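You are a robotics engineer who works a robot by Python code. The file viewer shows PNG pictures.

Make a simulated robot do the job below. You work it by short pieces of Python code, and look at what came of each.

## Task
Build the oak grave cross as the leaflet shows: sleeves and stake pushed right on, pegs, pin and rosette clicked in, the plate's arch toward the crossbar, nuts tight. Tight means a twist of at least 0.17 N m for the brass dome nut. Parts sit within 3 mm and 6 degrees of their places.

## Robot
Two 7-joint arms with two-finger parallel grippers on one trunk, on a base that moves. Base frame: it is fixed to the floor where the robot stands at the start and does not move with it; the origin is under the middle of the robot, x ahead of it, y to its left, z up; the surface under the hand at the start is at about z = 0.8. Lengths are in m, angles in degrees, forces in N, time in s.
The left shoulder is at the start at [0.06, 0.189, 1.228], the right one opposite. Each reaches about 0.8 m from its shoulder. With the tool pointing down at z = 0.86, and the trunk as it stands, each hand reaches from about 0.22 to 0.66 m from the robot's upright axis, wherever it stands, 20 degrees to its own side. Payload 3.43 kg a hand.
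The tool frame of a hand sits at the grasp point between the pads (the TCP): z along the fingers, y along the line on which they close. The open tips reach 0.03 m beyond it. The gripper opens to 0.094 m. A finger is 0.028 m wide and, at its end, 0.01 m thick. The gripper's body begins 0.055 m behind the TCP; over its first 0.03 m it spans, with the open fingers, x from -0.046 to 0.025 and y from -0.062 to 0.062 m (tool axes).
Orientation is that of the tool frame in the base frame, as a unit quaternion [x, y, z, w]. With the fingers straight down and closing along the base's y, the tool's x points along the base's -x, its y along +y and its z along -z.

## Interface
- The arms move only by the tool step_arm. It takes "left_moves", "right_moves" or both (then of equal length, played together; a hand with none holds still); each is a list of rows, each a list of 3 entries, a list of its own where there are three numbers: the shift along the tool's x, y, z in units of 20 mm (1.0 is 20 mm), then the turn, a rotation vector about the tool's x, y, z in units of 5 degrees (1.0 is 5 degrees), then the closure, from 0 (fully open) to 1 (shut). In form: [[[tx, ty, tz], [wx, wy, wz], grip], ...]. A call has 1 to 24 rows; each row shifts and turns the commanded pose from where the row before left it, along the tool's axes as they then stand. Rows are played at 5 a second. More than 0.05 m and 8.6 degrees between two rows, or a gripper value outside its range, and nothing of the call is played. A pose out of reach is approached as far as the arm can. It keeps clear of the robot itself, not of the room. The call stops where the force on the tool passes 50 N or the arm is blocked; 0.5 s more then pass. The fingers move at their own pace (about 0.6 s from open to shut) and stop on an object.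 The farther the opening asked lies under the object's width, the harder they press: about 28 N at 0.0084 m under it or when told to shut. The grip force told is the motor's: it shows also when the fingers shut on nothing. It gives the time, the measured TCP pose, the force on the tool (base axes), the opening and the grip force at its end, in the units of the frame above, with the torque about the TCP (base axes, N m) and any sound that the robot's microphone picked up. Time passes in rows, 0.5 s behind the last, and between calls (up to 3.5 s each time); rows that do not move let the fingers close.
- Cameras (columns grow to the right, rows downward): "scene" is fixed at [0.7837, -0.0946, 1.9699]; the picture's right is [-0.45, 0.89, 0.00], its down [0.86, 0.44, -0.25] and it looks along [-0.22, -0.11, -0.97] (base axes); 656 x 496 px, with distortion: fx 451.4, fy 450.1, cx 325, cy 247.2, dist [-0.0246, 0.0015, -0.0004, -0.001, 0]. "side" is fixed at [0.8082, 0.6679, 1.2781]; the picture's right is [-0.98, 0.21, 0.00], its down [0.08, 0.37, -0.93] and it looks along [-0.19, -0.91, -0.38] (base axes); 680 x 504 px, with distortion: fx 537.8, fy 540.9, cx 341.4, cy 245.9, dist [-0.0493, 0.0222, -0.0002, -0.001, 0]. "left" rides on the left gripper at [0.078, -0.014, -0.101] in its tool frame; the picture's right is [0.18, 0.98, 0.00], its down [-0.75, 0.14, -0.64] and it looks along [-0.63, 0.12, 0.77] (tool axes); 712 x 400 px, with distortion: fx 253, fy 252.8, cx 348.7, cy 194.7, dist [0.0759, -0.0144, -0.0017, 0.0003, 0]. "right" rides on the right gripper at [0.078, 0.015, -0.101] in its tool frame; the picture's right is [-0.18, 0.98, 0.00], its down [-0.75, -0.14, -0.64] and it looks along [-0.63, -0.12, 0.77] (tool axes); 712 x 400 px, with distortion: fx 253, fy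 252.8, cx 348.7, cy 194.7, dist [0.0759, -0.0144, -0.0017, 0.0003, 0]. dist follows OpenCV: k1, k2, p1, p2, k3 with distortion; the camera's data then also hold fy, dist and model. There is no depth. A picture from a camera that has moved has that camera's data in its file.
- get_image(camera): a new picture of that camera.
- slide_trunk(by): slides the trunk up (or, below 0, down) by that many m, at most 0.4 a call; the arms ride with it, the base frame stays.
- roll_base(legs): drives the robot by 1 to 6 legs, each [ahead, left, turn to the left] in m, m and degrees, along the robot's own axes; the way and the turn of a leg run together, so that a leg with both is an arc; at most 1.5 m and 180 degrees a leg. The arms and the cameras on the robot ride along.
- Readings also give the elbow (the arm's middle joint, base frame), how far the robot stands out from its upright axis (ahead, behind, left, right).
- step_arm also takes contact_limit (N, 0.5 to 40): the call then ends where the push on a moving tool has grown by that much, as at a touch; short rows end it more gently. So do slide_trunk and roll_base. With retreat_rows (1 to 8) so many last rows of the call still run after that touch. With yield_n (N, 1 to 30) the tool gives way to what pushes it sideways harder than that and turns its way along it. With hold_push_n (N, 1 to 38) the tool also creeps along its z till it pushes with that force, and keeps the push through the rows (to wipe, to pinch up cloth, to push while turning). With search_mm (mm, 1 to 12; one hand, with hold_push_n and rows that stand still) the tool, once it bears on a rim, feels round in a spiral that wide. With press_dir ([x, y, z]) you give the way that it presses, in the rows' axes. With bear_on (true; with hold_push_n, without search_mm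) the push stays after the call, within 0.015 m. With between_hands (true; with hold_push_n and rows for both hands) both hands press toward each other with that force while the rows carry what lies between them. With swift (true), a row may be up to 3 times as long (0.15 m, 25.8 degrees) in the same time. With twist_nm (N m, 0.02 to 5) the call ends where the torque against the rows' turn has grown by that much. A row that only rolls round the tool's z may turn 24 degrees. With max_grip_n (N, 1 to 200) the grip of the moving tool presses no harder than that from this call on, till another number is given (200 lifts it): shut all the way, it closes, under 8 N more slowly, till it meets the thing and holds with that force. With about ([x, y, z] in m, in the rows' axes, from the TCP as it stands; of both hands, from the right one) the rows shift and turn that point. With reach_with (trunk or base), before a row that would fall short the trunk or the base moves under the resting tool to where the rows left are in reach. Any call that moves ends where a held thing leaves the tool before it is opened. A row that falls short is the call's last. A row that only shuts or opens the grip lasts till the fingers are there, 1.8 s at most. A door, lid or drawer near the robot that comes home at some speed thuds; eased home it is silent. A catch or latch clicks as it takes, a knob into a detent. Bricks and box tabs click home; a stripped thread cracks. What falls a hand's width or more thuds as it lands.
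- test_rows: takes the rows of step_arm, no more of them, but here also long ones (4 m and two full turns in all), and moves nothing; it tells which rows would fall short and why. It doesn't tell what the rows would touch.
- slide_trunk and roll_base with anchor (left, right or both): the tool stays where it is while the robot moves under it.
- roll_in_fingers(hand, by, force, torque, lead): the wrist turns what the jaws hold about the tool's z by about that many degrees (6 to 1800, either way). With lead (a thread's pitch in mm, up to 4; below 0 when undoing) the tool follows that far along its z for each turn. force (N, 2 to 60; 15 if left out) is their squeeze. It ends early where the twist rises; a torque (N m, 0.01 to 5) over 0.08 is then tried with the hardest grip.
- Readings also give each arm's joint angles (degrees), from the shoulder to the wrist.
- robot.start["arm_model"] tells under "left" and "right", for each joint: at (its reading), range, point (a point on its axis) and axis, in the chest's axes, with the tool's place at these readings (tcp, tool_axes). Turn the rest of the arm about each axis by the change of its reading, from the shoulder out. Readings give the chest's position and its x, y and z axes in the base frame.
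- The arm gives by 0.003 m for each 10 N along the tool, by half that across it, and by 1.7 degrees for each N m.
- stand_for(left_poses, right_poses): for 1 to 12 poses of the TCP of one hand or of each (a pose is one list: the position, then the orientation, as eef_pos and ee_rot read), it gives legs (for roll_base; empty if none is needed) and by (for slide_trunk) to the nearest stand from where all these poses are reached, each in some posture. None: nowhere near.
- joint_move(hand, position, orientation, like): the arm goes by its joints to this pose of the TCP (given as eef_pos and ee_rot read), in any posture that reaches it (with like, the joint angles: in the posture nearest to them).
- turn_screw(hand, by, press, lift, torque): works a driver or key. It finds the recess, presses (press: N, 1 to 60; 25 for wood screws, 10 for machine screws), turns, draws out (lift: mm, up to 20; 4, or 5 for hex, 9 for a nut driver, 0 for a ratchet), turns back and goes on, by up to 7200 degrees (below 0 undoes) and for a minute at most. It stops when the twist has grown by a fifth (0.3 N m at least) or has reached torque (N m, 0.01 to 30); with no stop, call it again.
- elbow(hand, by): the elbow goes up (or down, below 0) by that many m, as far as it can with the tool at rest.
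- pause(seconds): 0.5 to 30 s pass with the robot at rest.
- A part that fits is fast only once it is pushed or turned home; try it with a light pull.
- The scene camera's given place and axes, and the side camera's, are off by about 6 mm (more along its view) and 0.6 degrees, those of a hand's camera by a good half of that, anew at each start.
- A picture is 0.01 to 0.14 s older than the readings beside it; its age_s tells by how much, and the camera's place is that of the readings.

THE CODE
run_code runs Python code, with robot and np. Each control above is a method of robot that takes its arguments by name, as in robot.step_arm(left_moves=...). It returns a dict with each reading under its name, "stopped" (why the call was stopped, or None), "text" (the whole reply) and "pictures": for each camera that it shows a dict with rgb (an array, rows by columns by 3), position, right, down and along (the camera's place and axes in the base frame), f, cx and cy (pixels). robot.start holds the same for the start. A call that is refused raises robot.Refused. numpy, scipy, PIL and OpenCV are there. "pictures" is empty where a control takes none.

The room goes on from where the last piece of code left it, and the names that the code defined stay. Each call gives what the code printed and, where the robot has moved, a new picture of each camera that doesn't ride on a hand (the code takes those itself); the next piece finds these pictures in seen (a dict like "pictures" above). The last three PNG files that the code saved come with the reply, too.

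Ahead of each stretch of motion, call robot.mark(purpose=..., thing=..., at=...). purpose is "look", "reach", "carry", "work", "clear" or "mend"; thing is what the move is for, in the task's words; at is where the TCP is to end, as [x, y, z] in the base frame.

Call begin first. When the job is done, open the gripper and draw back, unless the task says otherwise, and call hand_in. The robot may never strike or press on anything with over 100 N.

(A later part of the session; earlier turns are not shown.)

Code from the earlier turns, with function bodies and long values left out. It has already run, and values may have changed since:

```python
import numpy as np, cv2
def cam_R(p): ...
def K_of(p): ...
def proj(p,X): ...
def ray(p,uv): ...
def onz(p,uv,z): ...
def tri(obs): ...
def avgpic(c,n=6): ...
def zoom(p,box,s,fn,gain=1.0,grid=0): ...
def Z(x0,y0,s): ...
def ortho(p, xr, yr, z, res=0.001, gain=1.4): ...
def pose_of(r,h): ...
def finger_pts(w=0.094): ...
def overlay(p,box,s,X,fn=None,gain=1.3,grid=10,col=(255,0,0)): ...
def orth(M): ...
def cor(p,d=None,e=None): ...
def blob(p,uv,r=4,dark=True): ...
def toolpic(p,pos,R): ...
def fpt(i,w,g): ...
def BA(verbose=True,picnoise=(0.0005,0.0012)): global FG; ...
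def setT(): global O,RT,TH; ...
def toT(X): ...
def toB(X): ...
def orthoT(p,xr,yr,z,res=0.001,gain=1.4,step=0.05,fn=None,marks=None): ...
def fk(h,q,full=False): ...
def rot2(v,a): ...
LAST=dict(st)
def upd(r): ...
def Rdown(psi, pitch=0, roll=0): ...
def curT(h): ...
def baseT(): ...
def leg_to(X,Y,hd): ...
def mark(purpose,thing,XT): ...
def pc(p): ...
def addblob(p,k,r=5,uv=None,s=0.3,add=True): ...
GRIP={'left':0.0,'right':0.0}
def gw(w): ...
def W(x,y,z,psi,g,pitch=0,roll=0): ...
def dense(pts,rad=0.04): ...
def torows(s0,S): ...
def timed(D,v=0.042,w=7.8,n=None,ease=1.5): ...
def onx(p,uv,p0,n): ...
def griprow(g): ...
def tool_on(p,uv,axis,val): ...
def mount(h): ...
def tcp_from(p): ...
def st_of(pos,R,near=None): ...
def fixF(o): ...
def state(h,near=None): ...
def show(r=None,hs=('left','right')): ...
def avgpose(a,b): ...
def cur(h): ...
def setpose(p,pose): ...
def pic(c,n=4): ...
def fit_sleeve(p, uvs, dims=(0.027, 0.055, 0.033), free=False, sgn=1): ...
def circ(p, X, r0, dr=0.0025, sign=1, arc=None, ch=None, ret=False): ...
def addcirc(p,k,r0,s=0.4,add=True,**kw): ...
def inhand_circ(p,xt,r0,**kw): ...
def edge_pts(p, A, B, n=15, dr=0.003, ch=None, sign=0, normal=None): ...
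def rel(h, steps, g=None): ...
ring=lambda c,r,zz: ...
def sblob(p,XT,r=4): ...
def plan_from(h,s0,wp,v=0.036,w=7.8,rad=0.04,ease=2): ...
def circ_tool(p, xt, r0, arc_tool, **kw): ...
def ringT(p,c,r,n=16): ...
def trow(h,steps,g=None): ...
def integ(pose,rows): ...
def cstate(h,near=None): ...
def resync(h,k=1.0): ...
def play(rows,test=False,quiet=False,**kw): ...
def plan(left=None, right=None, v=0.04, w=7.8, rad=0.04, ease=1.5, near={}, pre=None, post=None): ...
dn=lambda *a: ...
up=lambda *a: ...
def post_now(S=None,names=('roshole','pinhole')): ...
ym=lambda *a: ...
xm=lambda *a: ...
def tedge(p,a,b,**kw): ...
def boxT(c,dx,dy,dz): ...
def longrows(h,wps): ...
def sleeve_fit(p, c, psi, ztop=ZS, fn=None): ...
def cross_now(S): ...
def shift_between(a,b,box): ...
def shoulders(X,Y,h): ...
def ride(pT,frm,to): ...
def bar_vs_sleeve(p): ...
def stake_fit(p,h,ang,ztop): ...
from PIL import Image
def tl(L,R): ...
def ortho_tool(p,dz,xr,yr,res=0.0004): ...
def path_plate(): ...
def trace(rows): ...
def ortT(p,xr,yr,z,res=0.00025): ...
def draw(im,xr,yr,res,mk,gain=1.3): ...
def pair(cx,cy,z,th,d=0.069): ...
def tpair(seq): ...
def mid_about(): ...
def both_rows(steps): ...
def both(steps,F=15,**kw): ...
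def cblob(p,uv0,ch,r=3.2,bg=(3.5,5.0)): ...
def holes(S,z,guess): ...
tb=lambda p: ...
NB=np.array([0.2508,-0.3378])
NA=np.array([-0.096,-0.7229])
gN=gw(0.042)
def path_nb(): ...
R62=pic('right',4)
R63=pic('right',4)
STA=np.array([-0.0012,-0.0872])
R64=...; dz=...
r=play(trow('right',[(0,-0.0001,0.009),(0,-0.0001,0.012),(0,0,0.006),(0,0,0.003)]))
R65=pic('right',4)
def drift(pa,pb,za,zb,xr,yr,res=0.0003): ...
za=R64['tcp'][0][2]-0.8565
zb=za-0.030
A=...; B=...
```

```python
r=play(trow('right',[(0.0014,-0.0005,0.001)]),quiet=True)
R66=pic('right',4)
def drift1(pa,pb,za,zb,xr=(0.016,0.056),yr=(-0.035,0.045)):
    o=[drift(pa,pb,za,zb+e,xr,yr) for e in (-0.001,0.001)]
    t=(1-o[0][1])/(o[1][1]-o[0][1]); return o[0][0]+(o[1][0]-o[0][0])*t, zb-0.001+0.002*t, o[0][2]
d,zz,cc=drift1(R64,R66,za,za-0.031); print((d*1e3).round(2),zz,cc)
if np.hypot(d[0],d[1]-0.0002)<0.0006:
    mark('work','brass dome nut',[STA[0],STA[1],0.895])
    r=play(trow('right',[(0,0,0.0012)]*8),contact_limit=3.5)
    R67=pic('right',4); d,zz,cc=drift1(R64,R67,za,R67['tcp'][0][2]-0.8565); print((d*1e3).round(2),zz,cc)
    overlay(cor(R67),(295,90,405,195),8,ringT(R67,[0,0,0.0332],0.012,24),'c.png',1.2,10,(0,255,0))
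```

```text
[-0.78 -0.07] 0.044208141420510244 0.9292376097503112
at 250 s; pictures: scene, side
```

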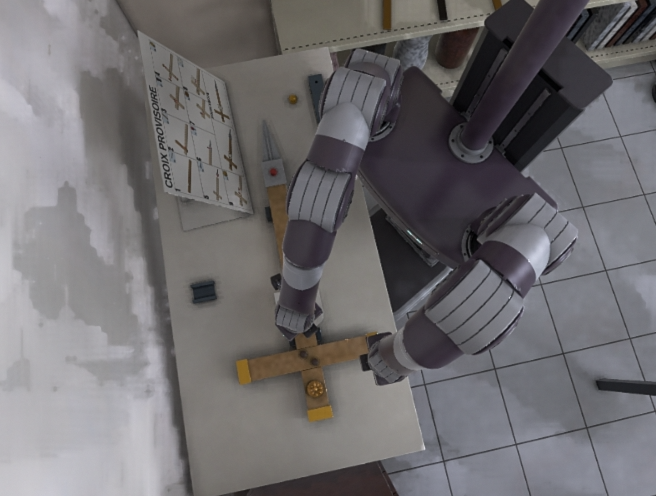

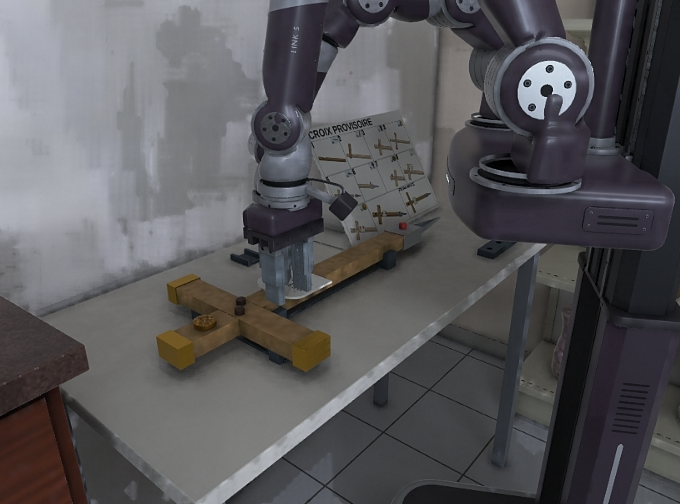

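```python
R66b=pic('right',4); d,zz,cc=drift1(R64,R66b,za,za-0.030); print((d*1e3).round(2),zz,cc)
mark('work','brass dome nut',[STA[0],STA[1],0.895])
r=play(trow('right',[(float(np.clip(d[0]*0.65,-0.0006,0.0006)),-0.0002,0.0012)]+[(0,0,0.0012)]*7),contact_limit=3.5)
R67=pic('right',4); d,zz,cc=drift1(R64,R67,za,R67['tcp'][0][2]-0.8565); print((d*1e3).round(2),zz,cc)
overlay(cor(R67),(295,90,405,195),8,ringT(R67,[0,0,0.0332],0.012,24),'c.png',1.2,10,(0,255,0));
```

```text
[-0.78 -0.07] 0.0442150032995349 0.9254680207201404
t 252.2 stopped: stopped in row 8 (right hand): the force on the tool changed by as much as was asked; the commanded pose now lies on the row's line, as far along as the tool got
   ["stopped in row 8 (right hand): the force on the tool changed by as much as was asked; the commanded pose now lies on the row's line, as far along as the tool got"]
right [ -1.7 -87.2 893.4 120.    0.    0. ] F [ 0.2 -0.7 -0.9] M [-0.    0.03  0.  ] w 0.0227 gf 28.0 q [-31.0, 48.1, 31.4, 73.5, -0.2, 26.9, -60.5]
base [-0.365 -0.32  28.324] chest z 1.2234
[0.13 0.2 ] 0.03729262018658375 0.8986898332415151
at 252 s; pictures: scene, side, c.png
```

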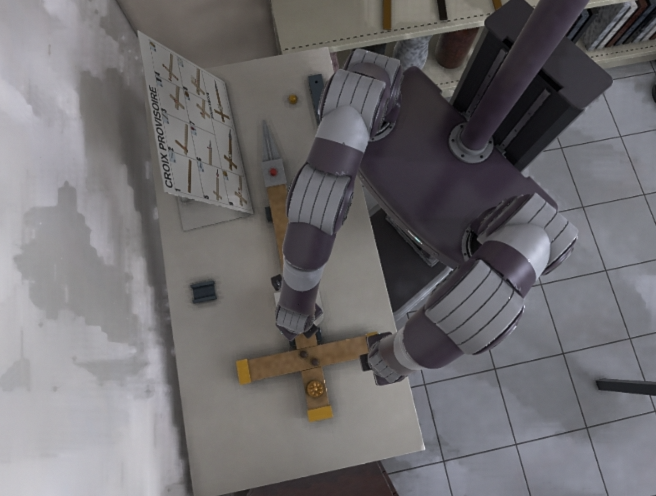

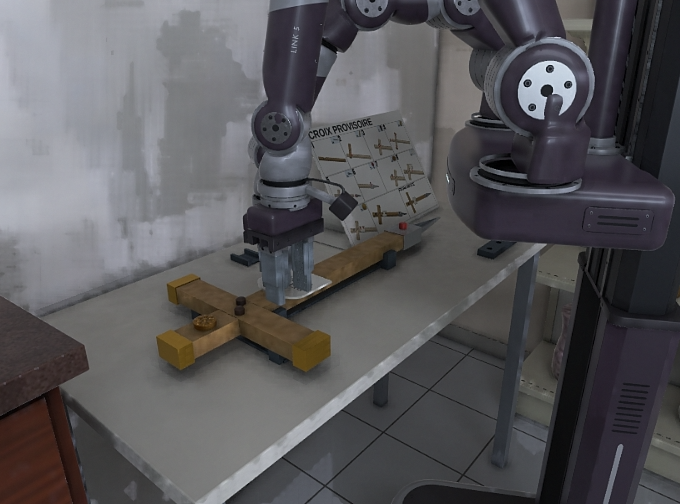

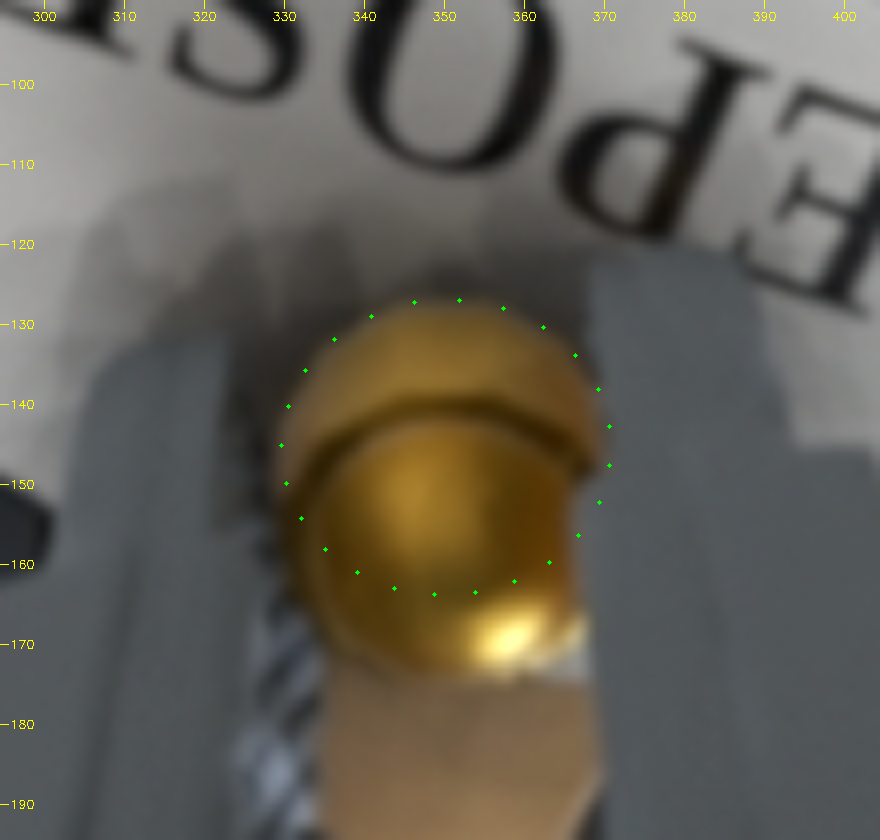

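```python
mark('work','brass dome nut',[STA[0],STA[1],0.890])
rows=trow('right',[(0,0,0,0),(0,0,0,10)]+[(0,0,0,20)]*10+[(0,0,0,10)])
print(play(rows,test=True)['stopped'] if False else robot.test_rows(**rows)['text'])
try:
    r=play(rows,hold_push_n=3,twist_nm=0.12)
except robot.Refused as e: print('refused',e)
R68=pic('right',4)
overlay(cor(R68),(295,90,405,195),8,ringT(R68,[0,0,0.0332],0.012,24),'c.png',1.2,10,(0,255,0))
L31=pic('left',4)
Image.fromarray(np.clip(L31['rgb'],0,255).astype(np.uint8)).resize((1424,800),Image.LANCZOS).save('l.png')
```

```text
every row is in reach
t 255.2 stopped: None
right [  -0.2  -86.8  892.6 -100.3    0.3    0.1] F [-1.1  4.2  2.6] M [0.06 0.01 0.03] w 0.0224 gf 28.0 q [-30.8, 47.9, 31.9, 73.5, 0.6, 26.3, 158.9]
base [-0.365 -0.32  28.324] chest z 1.2228
at 255 s; pictures: scene, side, c.png, l.png
```

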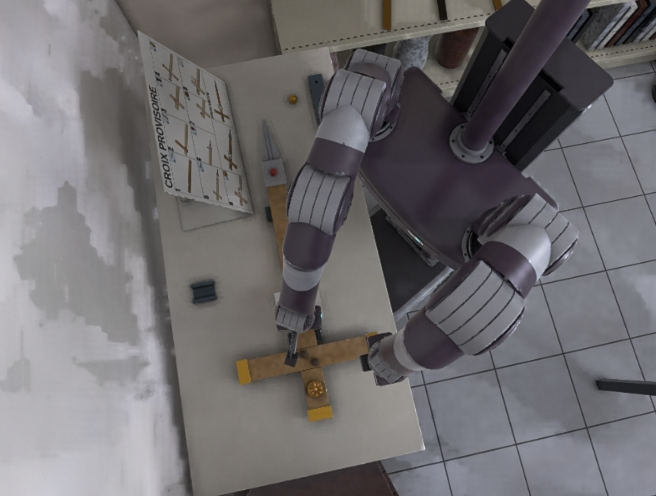

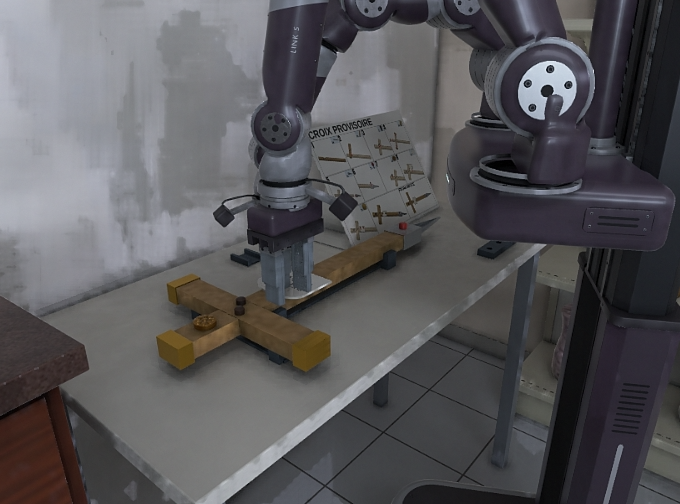

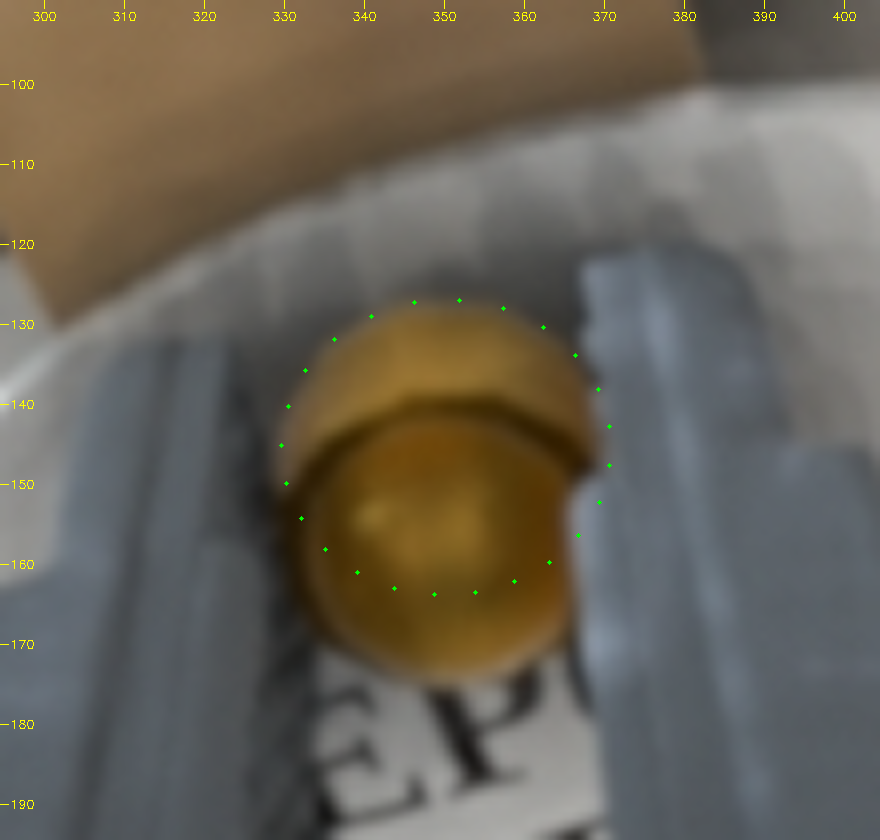

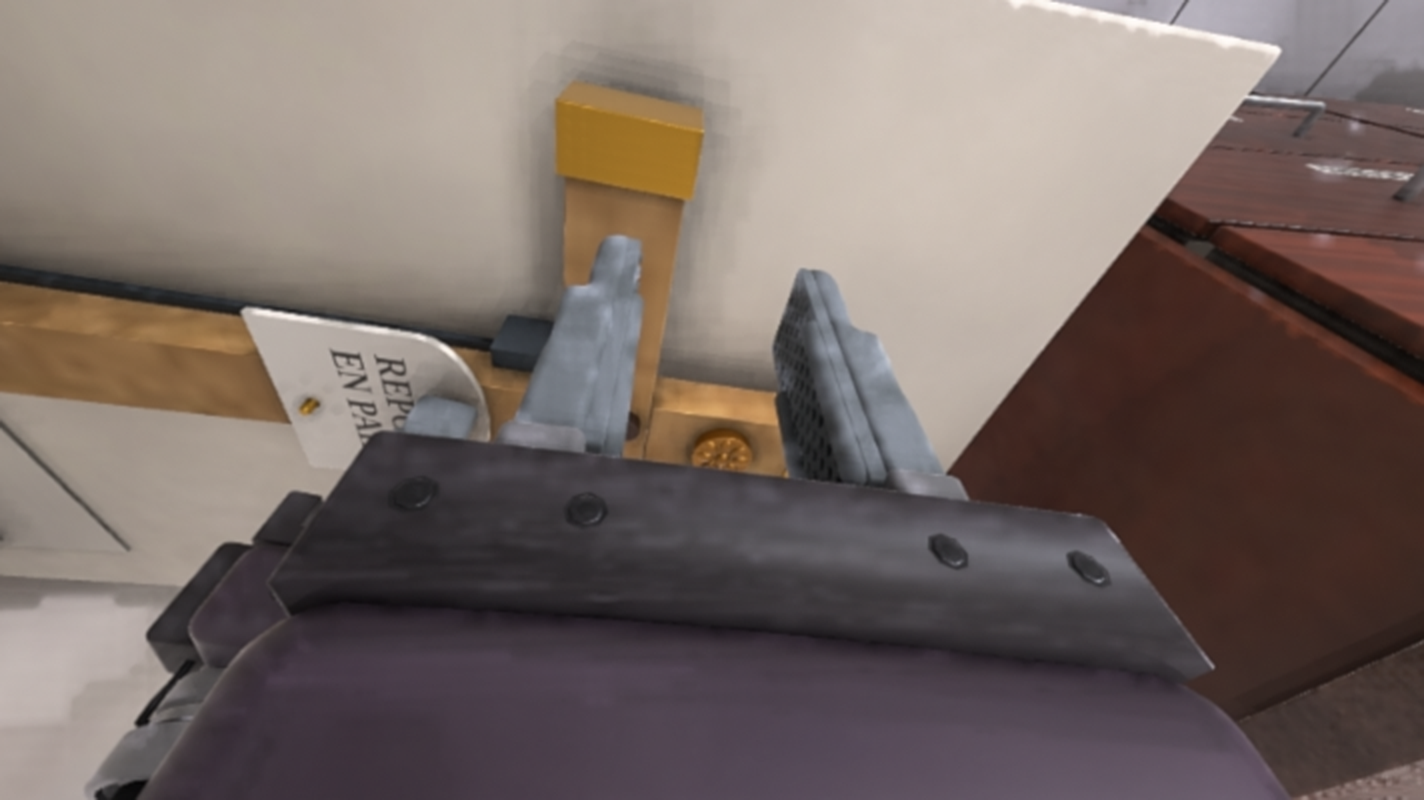

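```python
r=upd(robot.roll_in_fingers(hand='right',by=1800,force=15,torque=0.26,lead=1.0))
print(r['text']); resync('right'); show(None,['right'])
R69=pic('right',4)
dz=R69['tcp'][0][2]-0.8565
overlay(cor(R69),(285,90,415,195),8,ringT(R69,[0,0,dz],0.012,24)+ringT(R69,[0,0,dz-0.0135],0.012,24),'c.png',1.2,10,(0,255,0));
```

```text
time: 318.6
left_eef_pos: [0.7327, 0.0015, 0.9678]
left_ee_rot: [0.437, 0.9, -0.001, -0.001]
left_wrist_force: [0.9, 0.2, -0.4]
left_mean force: [-0.11, 0.15, 0.05]
left_ft_torque: [-0.01, 0.0, -0.04]
left_grip_width: 0.042
left_grip_force: 0.0
left_joint angles: [4.2, 24.2, 29.5, 115.9, 0.1, 10.4, -32.7]
left_elbow: [0.6518, 0.0273, 1.4355]
right_eef_pos: [0.7334, -0.1914, 0.8897]
right_ee_rot: [0.946, 0.324, 0.001, -0.004]
right_wrist_force: [-0.1, -0.1, -0.5]
right_mean force: [-0.07, 0.38, -0.09]
right_ft_torque: [-0.01, -0.01, 0.03]
right_grip_width: 0.0362
right_grip_force: 0.0
right_joint angles: [-30.7, 48.0, 32.7, 72.4, 1.1, 26.9, 148.6]
right_elbow: [0.5781, -0.2119, 1.3202]
trunk travel left (down, up): [-0.796, 0.194]
robot x, y, heading: [0.3247, -0.0485, -23.4]
stands out: [0.51, 0.249, 0.265, 0.278]
chest position: [0.3238, -0.0508, 1.2223]
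chest axes: [[0.9177, -0.3973, -0.0018], [0.3973, 0.9177, -0.0008], [0.0019, 0.0, 1.0]]
fingers rolled: 1070.0
strokes: 7
right [ -0.8 -87.7 890.3 -90.5   0.2   0.4] F [ 0.  -0.1 -0.5] M [ 0.   -0.01  0.03] w 0.0362 gf 0.0 q [-30.7, 48.0, 32.7, 72.4, 1.1, 26.9, 148.6]
base [-0.365 -0.32  28.324] chest z 1.2223
at 319 s; pictures: scene, side, c.png
```

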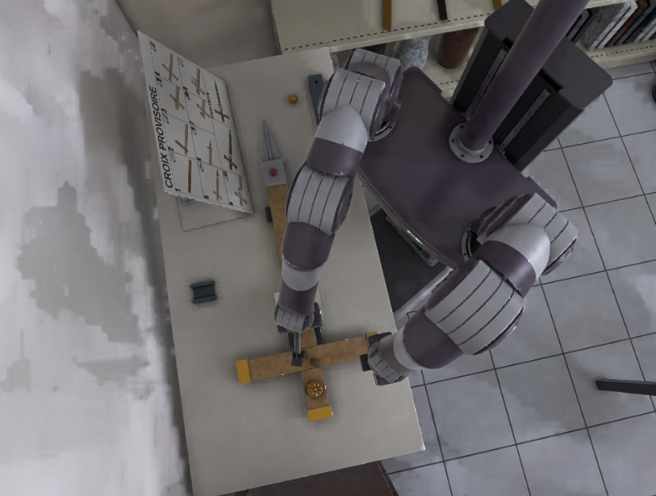

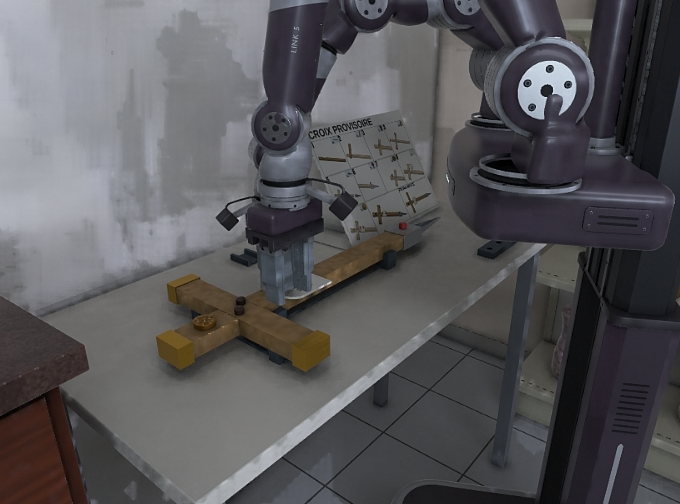

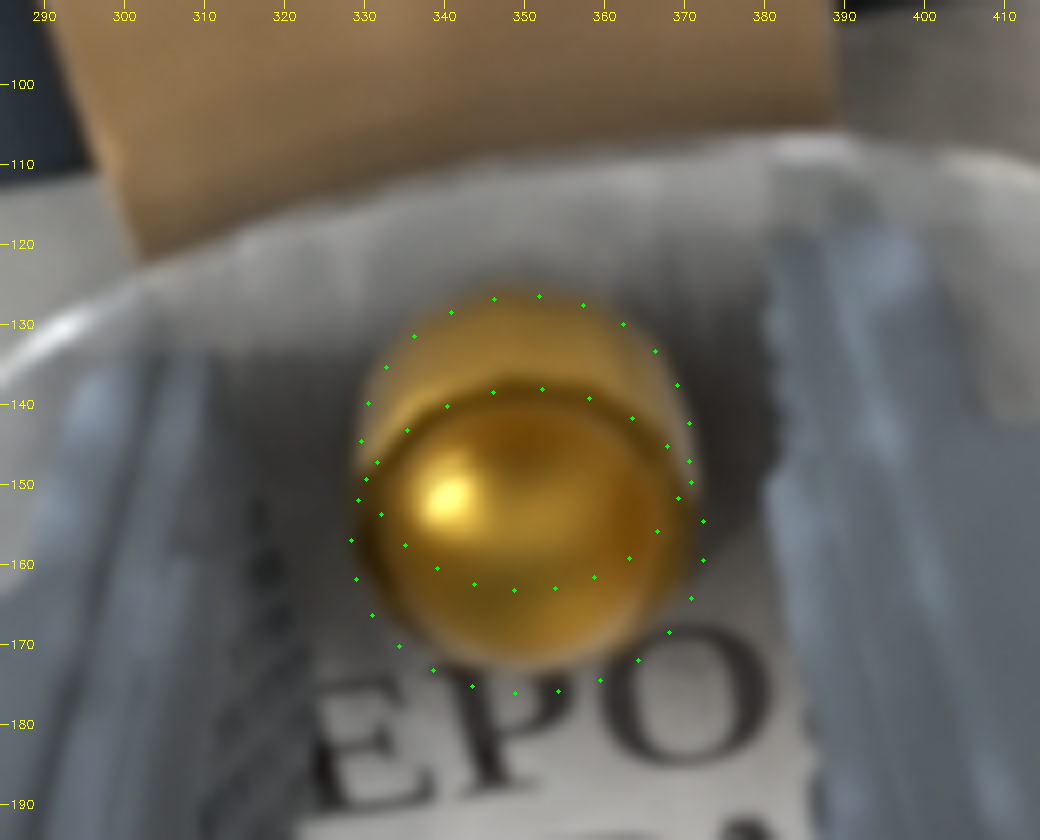

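```python
r=upd(robot.roll_in_fingers(hand='right',by=720,force=15,torque=0.26,lead=1.0))
print([l for l in r['text'].split('\n') if not l.startswith(('left_','chest','stands','trunk'))]); resync('right'); show(None,['right'])
R70=pic('right',4)
dz=R70['tcp'][0][2]-0.8565
overlay(cor(R70),(285,90,415,195),8,ringT(R70,[0,0,dz],0.012,24)+ringT(R70,[0,0,dz-0.0135],0.012,24),'c.png',1.2,10,(0,255,0));
```

```text
['time: 366.9', 'right_eef_pos: [0.7339, -0.1913, 0.8892]', 'right_ee_rot: [-0.551, 0.835, 0.006, 0.0]', 'right_wrist_force: [-0.3, 0.2, -0.6]', 'right_mean force: [-0.52, 0.29, -0.31]', 'right_ft_torque: [0.05, -0.02, -0.03]', 'right_grip_width: 0.0366', 'right_grip_force: 0.1', 'right_joint angles: [-30.6, 48.2, 32.7, 71.8, 1.4, 27.5, -60.8]', 'right_elbow: [0.5777, -0.2134, 1.3193]', 'robot x, y, heading: [0.3247, -0.0485, -23.4]', 'fingers rolled: 388.0', 'strokes: 6', 'stopped: the twist at the wrist rose to the torque asked for']
right [ -0.1 -87.5 890.  118.5  -0.4  -0.6] F [-0.3 -0.1 -0.6] M [ 0.05  0.03 -0.03] w 0.0366 gf 0.1 q [-30.6, 48.2, 32.7, 71.8, 1.4, 27.5, -60.8]
base [-0.365 -0.32  28.324] chest z 1.2223
at 367 s; pictures: scene, side, c.png
```

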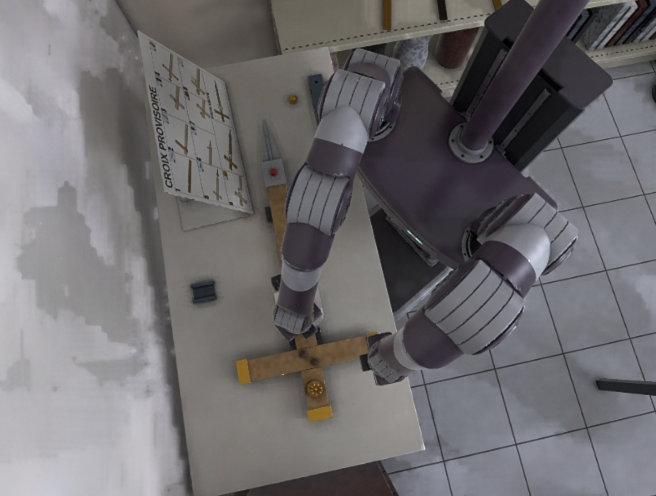

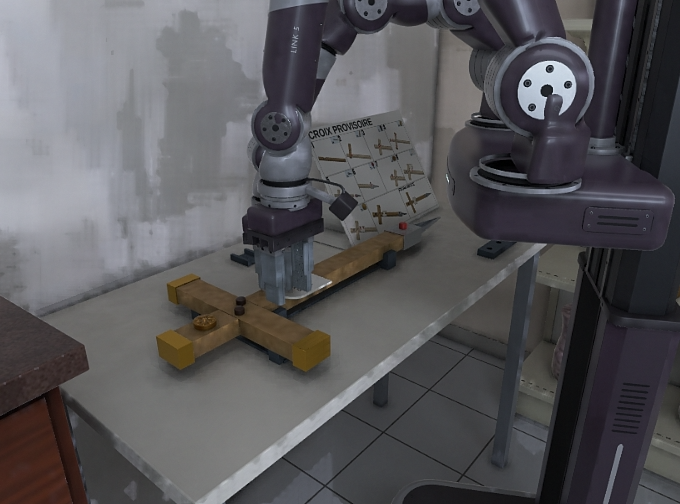

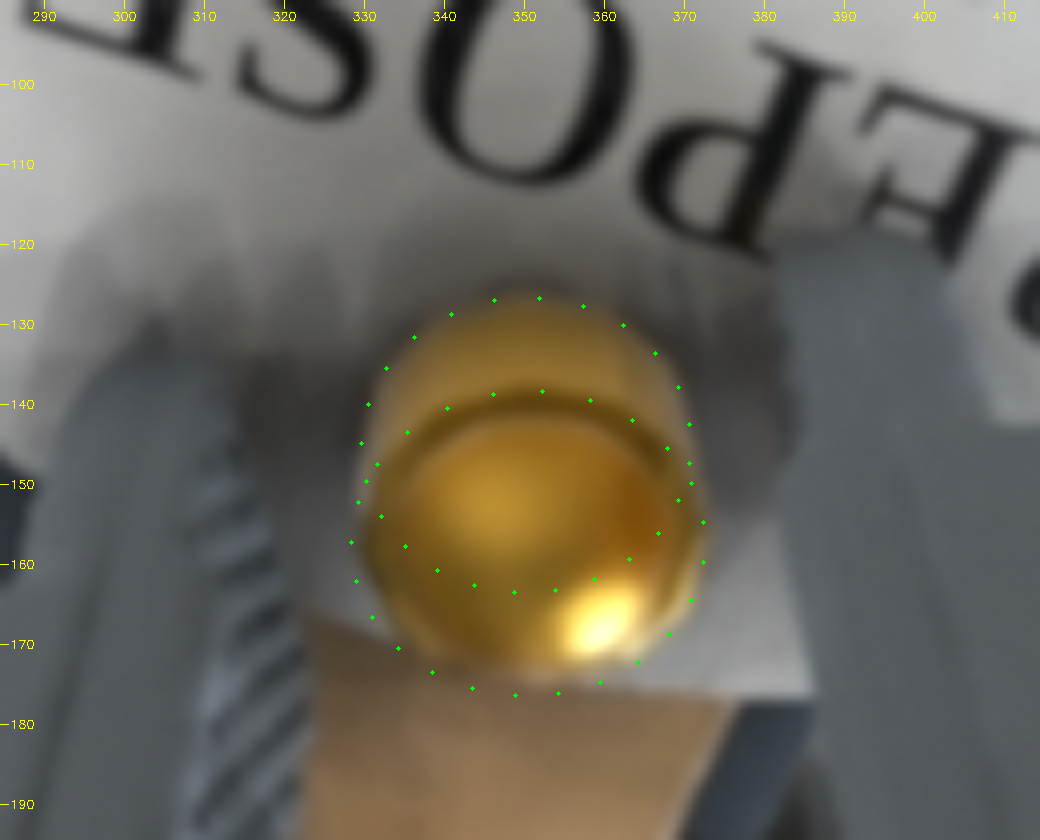

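```python
GRIP['right']=gw(0.0366)
mark('work','brass dome nut',[STA[0],STA[1],0.890])
def mz(n=6):
    return LAST['right_ft_torque'][2]
r=play({'right_moves':[griprow(1)]},quiet=True,max_grip_n=200); print('shut',r['right_grip_width'],r['right_grip_force'],r['right_ft_torque'],r['right_wrist_force'])
for i in range(6):
    r=play(trow('right',[(0,0,0,1.0),(0,0,0,1.0)],1),quiet=True)
    print(i,state('right')[3].round(1),r['right_grip_width'],r['right_ft_torque'],r['right_wrist_force'],r.get('heard') if 'heard' in r['text'] else '')
    if r['right_ft_torque'][2]>=0.22: break
R71=pic('right',4)
```

```text
shut 0.0215 28.2 [0.07, -0.2, -0.01] [-0.1, -0.5, 0.2]
0 117.1 0.0215 [-0.02, 0.01, 0.27] [-0.7, -0.6, 0.2]
at 368 s; pictures: scene, side
```

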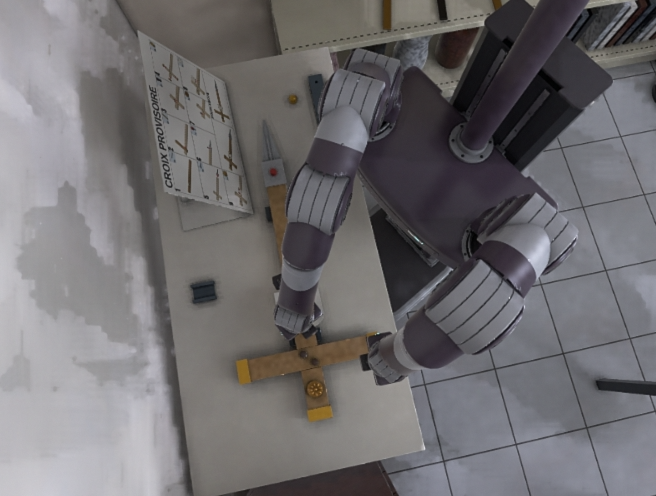

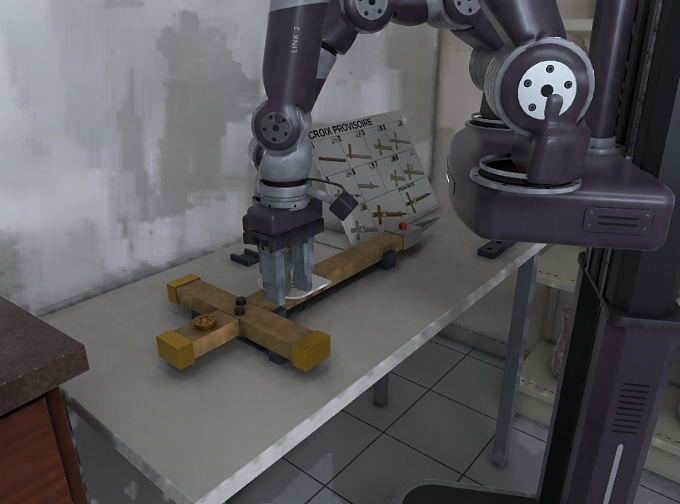

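```python
mark('clear','brass dome nut',[STA[0],STA[1],0.905])
r=play({'right_moves':trow('right',[(0,0,0,-1.0)],1)['right_moves']+[griprow(gN)]},quiet=True)
resync('right')
rows=plan(right=[W(0.0,-0.095,0.93,116,gN),W(0.03,-0.47,0.945,85,gN),W(-0.075,-0.69,0.90,62,gN),W(NA[0],NA[1],0.866,60,gN)],rad=0.07,v=0.045,pre={'right':up(5,10)},post={'right':dn(3,1.5)})
t=play(rows,test=True)
if 'every row' in t['text']:
    mark('reach','brass dome nut',[NA[0],NA[1],0.866])
    r=play(rows)
    R72=pic('right',4); S20=pic('scene',10)
    dz=R72['tcp'][0][2]-0.801
    overlay(cor(R72),(290,80,410,180),8,ringT(R72,[0,0,dz],0.012,24)+ringT(R72,[0,0,dz-0.0135],0.012,24),'c.png',1.3,10,(0,255,0))
```

```text
21 rows: every row is in reach
right meas-cmd [-1.6 -1.1  1.1]
t 374.1 stopped: None
right [ -97.6 -724.   867.1   60.    -0.1    0.2] F [0.2 0.3 0.3] M [-0.01 -0.02 -0.03] w 0.0427 gf 0.0 q [93.0, 35.9, 43.7, 100.8, -19.9, -0.6, -104.7]
base [-0.365 -0.32  28.324] chest z 1.22
at 374 s; pictures: scene, side, c.png
```

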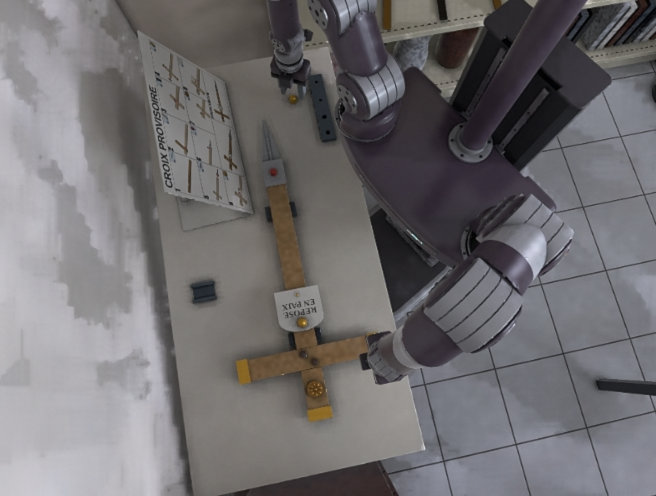

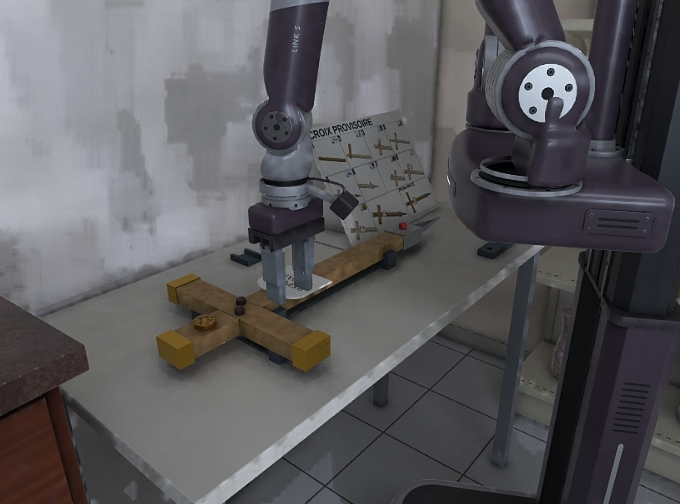

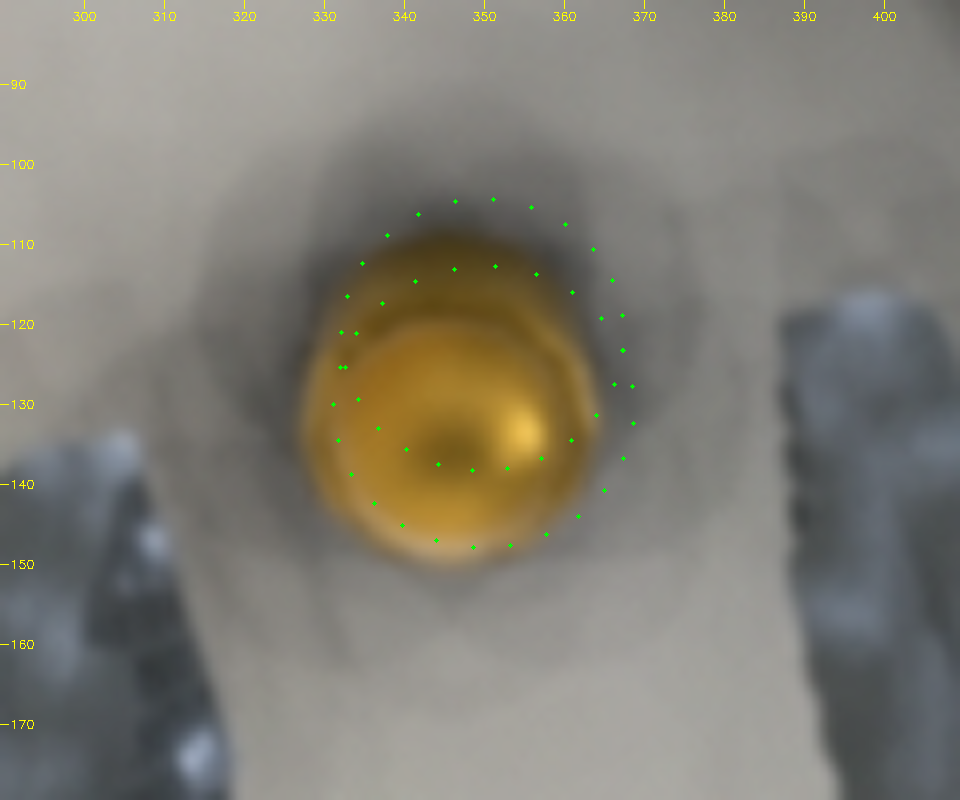

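```python
pos,R=R72['tcp']; u0=proj(cor(R72),pos+R@np.array([0,0,dz-0.007]))[0]
o=tool_on(R72,u0+np.array([-4.2,3.5]),2,dz-0.007); o=np.ravel(o); print(o.round(4))
mark('reach','brass dome nut',[NA[0],NA[1],0.834])
r=play(trow('right',[(o[0]*0.5,o[1]*0.5,0.009),(o[0]*0.4,o[1]*0.4,0.012),(o[0]*0.1,o[1]*0.1,0.008),(0,0,0.003)]))
R73=pic('right',4)
dz=R73['tcp'][0][2]-0.801
overlay(cor(R73),(295,100,405,195),9,ringT(R73,[0,0,dz],0.012,24)+ringT(R73,[0,0,dz-0.0135],0.012,24),'c.png',1.3,10,(0,255,0));
```

```text
[-0.0019 -0.0032  0.0591]
right meas-cmd [-3.8  0.8  0.5]
t 375.1 stopped: None
right [ -96.4 -722.3  834.7   59.9   -0.1    0.1] F [-0.4  0.1  0.3] M [ 0.03 -0.03  0.04] w 0.0427 gf 0.0 q [92.5, 38.0, 51.7, 90.7, -19.3, -0.6, -104.7]
base [-0.365 -0.32  28.324] chest z 1.22
at 375 s; pictures: scene, side, c.png
```

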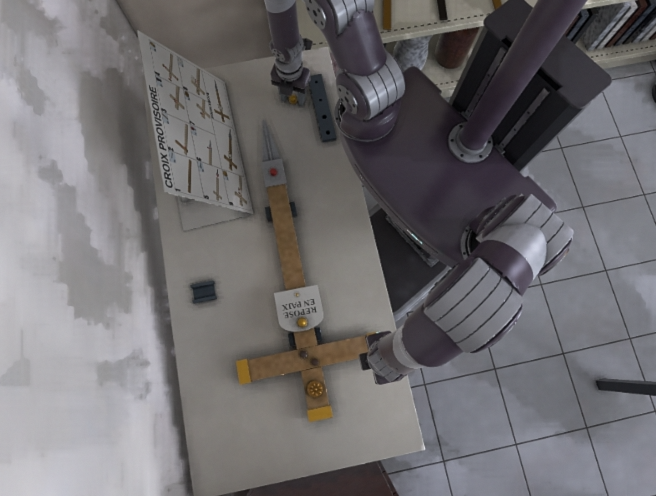

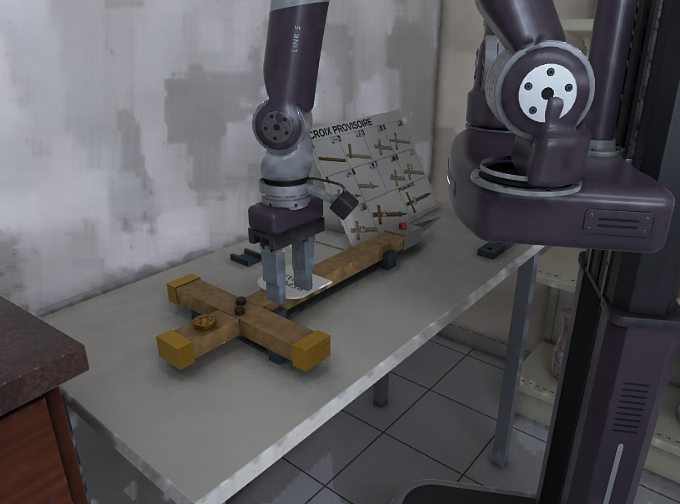

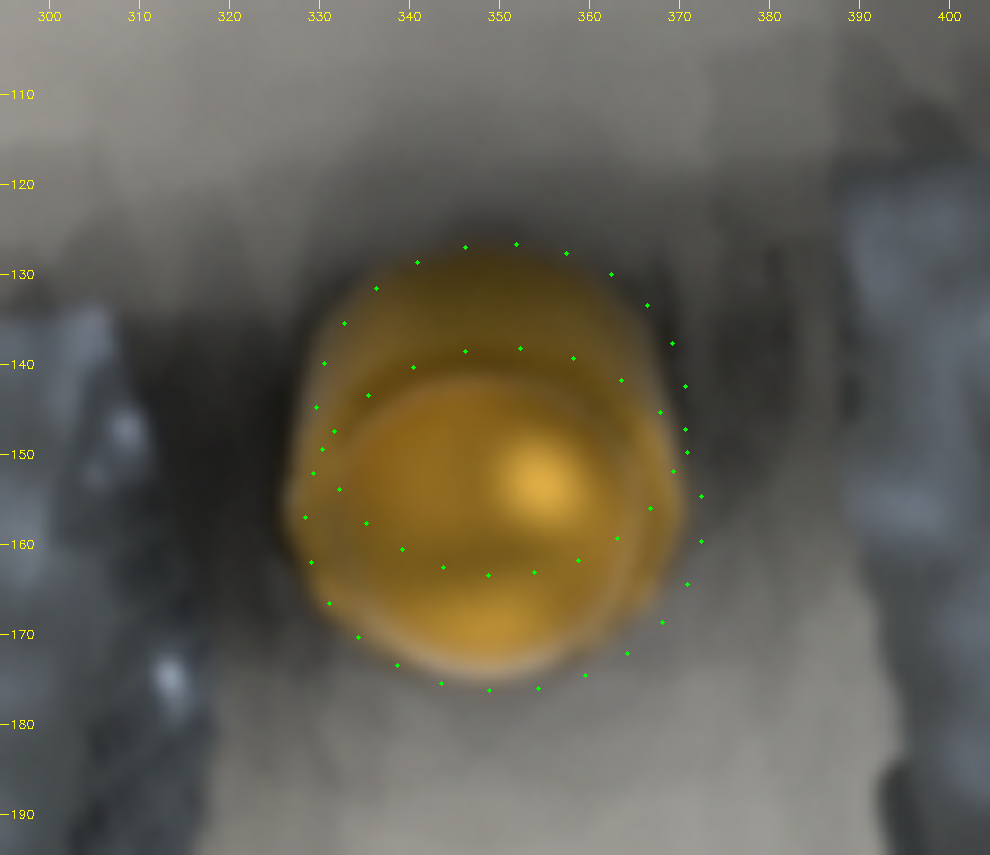

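```python
r=play({'right_moves':trow('right',[(0,-0.0009,0.0005)])['right_moves']+[griprow(1)]})
R74=pic('right',4)
g=S20['rgb']; uv=cblob(S20,proj(cor(S20),toB([-0.0015,-0.157,0.861]))[0],[0.5,0.5,-1]); sb=toT(onz(cor(S20),[uv],0.861)[0]); print('stud',sb.round(4))
STB=np.array([sb[0]+0.0004,sb[1]])
if 0.020<r['right_grip_width']<0.026:
    mark('carry','brass dome nut',[STB[0],STB[1],0.931])
    resync('right')
    rows=plan(right=[W(-0.08,-0.70,0.90,66,1),W(0.03,-0.48,0.945,125,1),W(STB[0]+0.003,STB[1]-0.03,0.94,205,1),W(STB[0],STB[1],0.931,213,1)],rad=0.07,v=0.045,w=8.4,near={'right':60},pre={'right':up(2,6)},post={'right':dn(2,1)})
    t=play(rows,test=True)
    if 'every row' in t['text']:
        r=play(rows)
        R75=pic('right',4); dz=R75['tcp'][0][2]-0.8645
        a=overlay(cor(R74),(295,90,405,195),8,ringT(R74,[0,0,0.0332],0.012,24)+ringT(R74,[0,0,0.0197],0.012,24),None,1.3,10,(0,255,0))
        b=overlay(cor(R75),(295,90,405,195),8,ringT(R75,[0,0,0.0332],0.012,24)+ringT(R75,[0,0,dz],0.0025,12)+ringT(R75,[0,0,dz+0.008],0.003,12),None,1.1,10,(0,255,0))
        Image.fromarray(np.hstack([a,b])).save('c.png')
        Image.fromarray(np.clip(R75['rgb'],0,255).astype(np.uint8)).resize((1424,800),Image.LANCZOS).save('l.png')
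```

```text
right meas-cmd [-3.1 -0.1  0.5]
t 375.9 stopped: None
right [ -95.6 -723.5  834.4   59.8   -0.1    0.1] F [-0.4  0.2 -0.2] M [-0.01 -0.01 -0.01] w 0.0214 gf 28.3 q [92.3, 38.2, 51.7, 90.5, -19.3, -0.4, -104.6]
base [-0.365 -0.32  28.324] chest z 1.22
stud [-0.0018 -0.157   0.861 ]
25 rows: every row is in reach
right meas-cmd [ 0.6 -0.4 -1. ]
t 382.5 stopped: None
right [  -0.9 -157.4  930.  -147.1   -0.1   -0.1] F [-0.   0.3 -0.3] M [ 0.01 -0.01 -0.03] w 0.0214 gf 28.2 q [-25.5, 56.9, -8.6, 117.0, -0.1, 14.7, -159.1]
base [-0.365 -0.32  28.324] chest z 1.2208
at 382 s; pictures: scene, side, c.png, l.png
```

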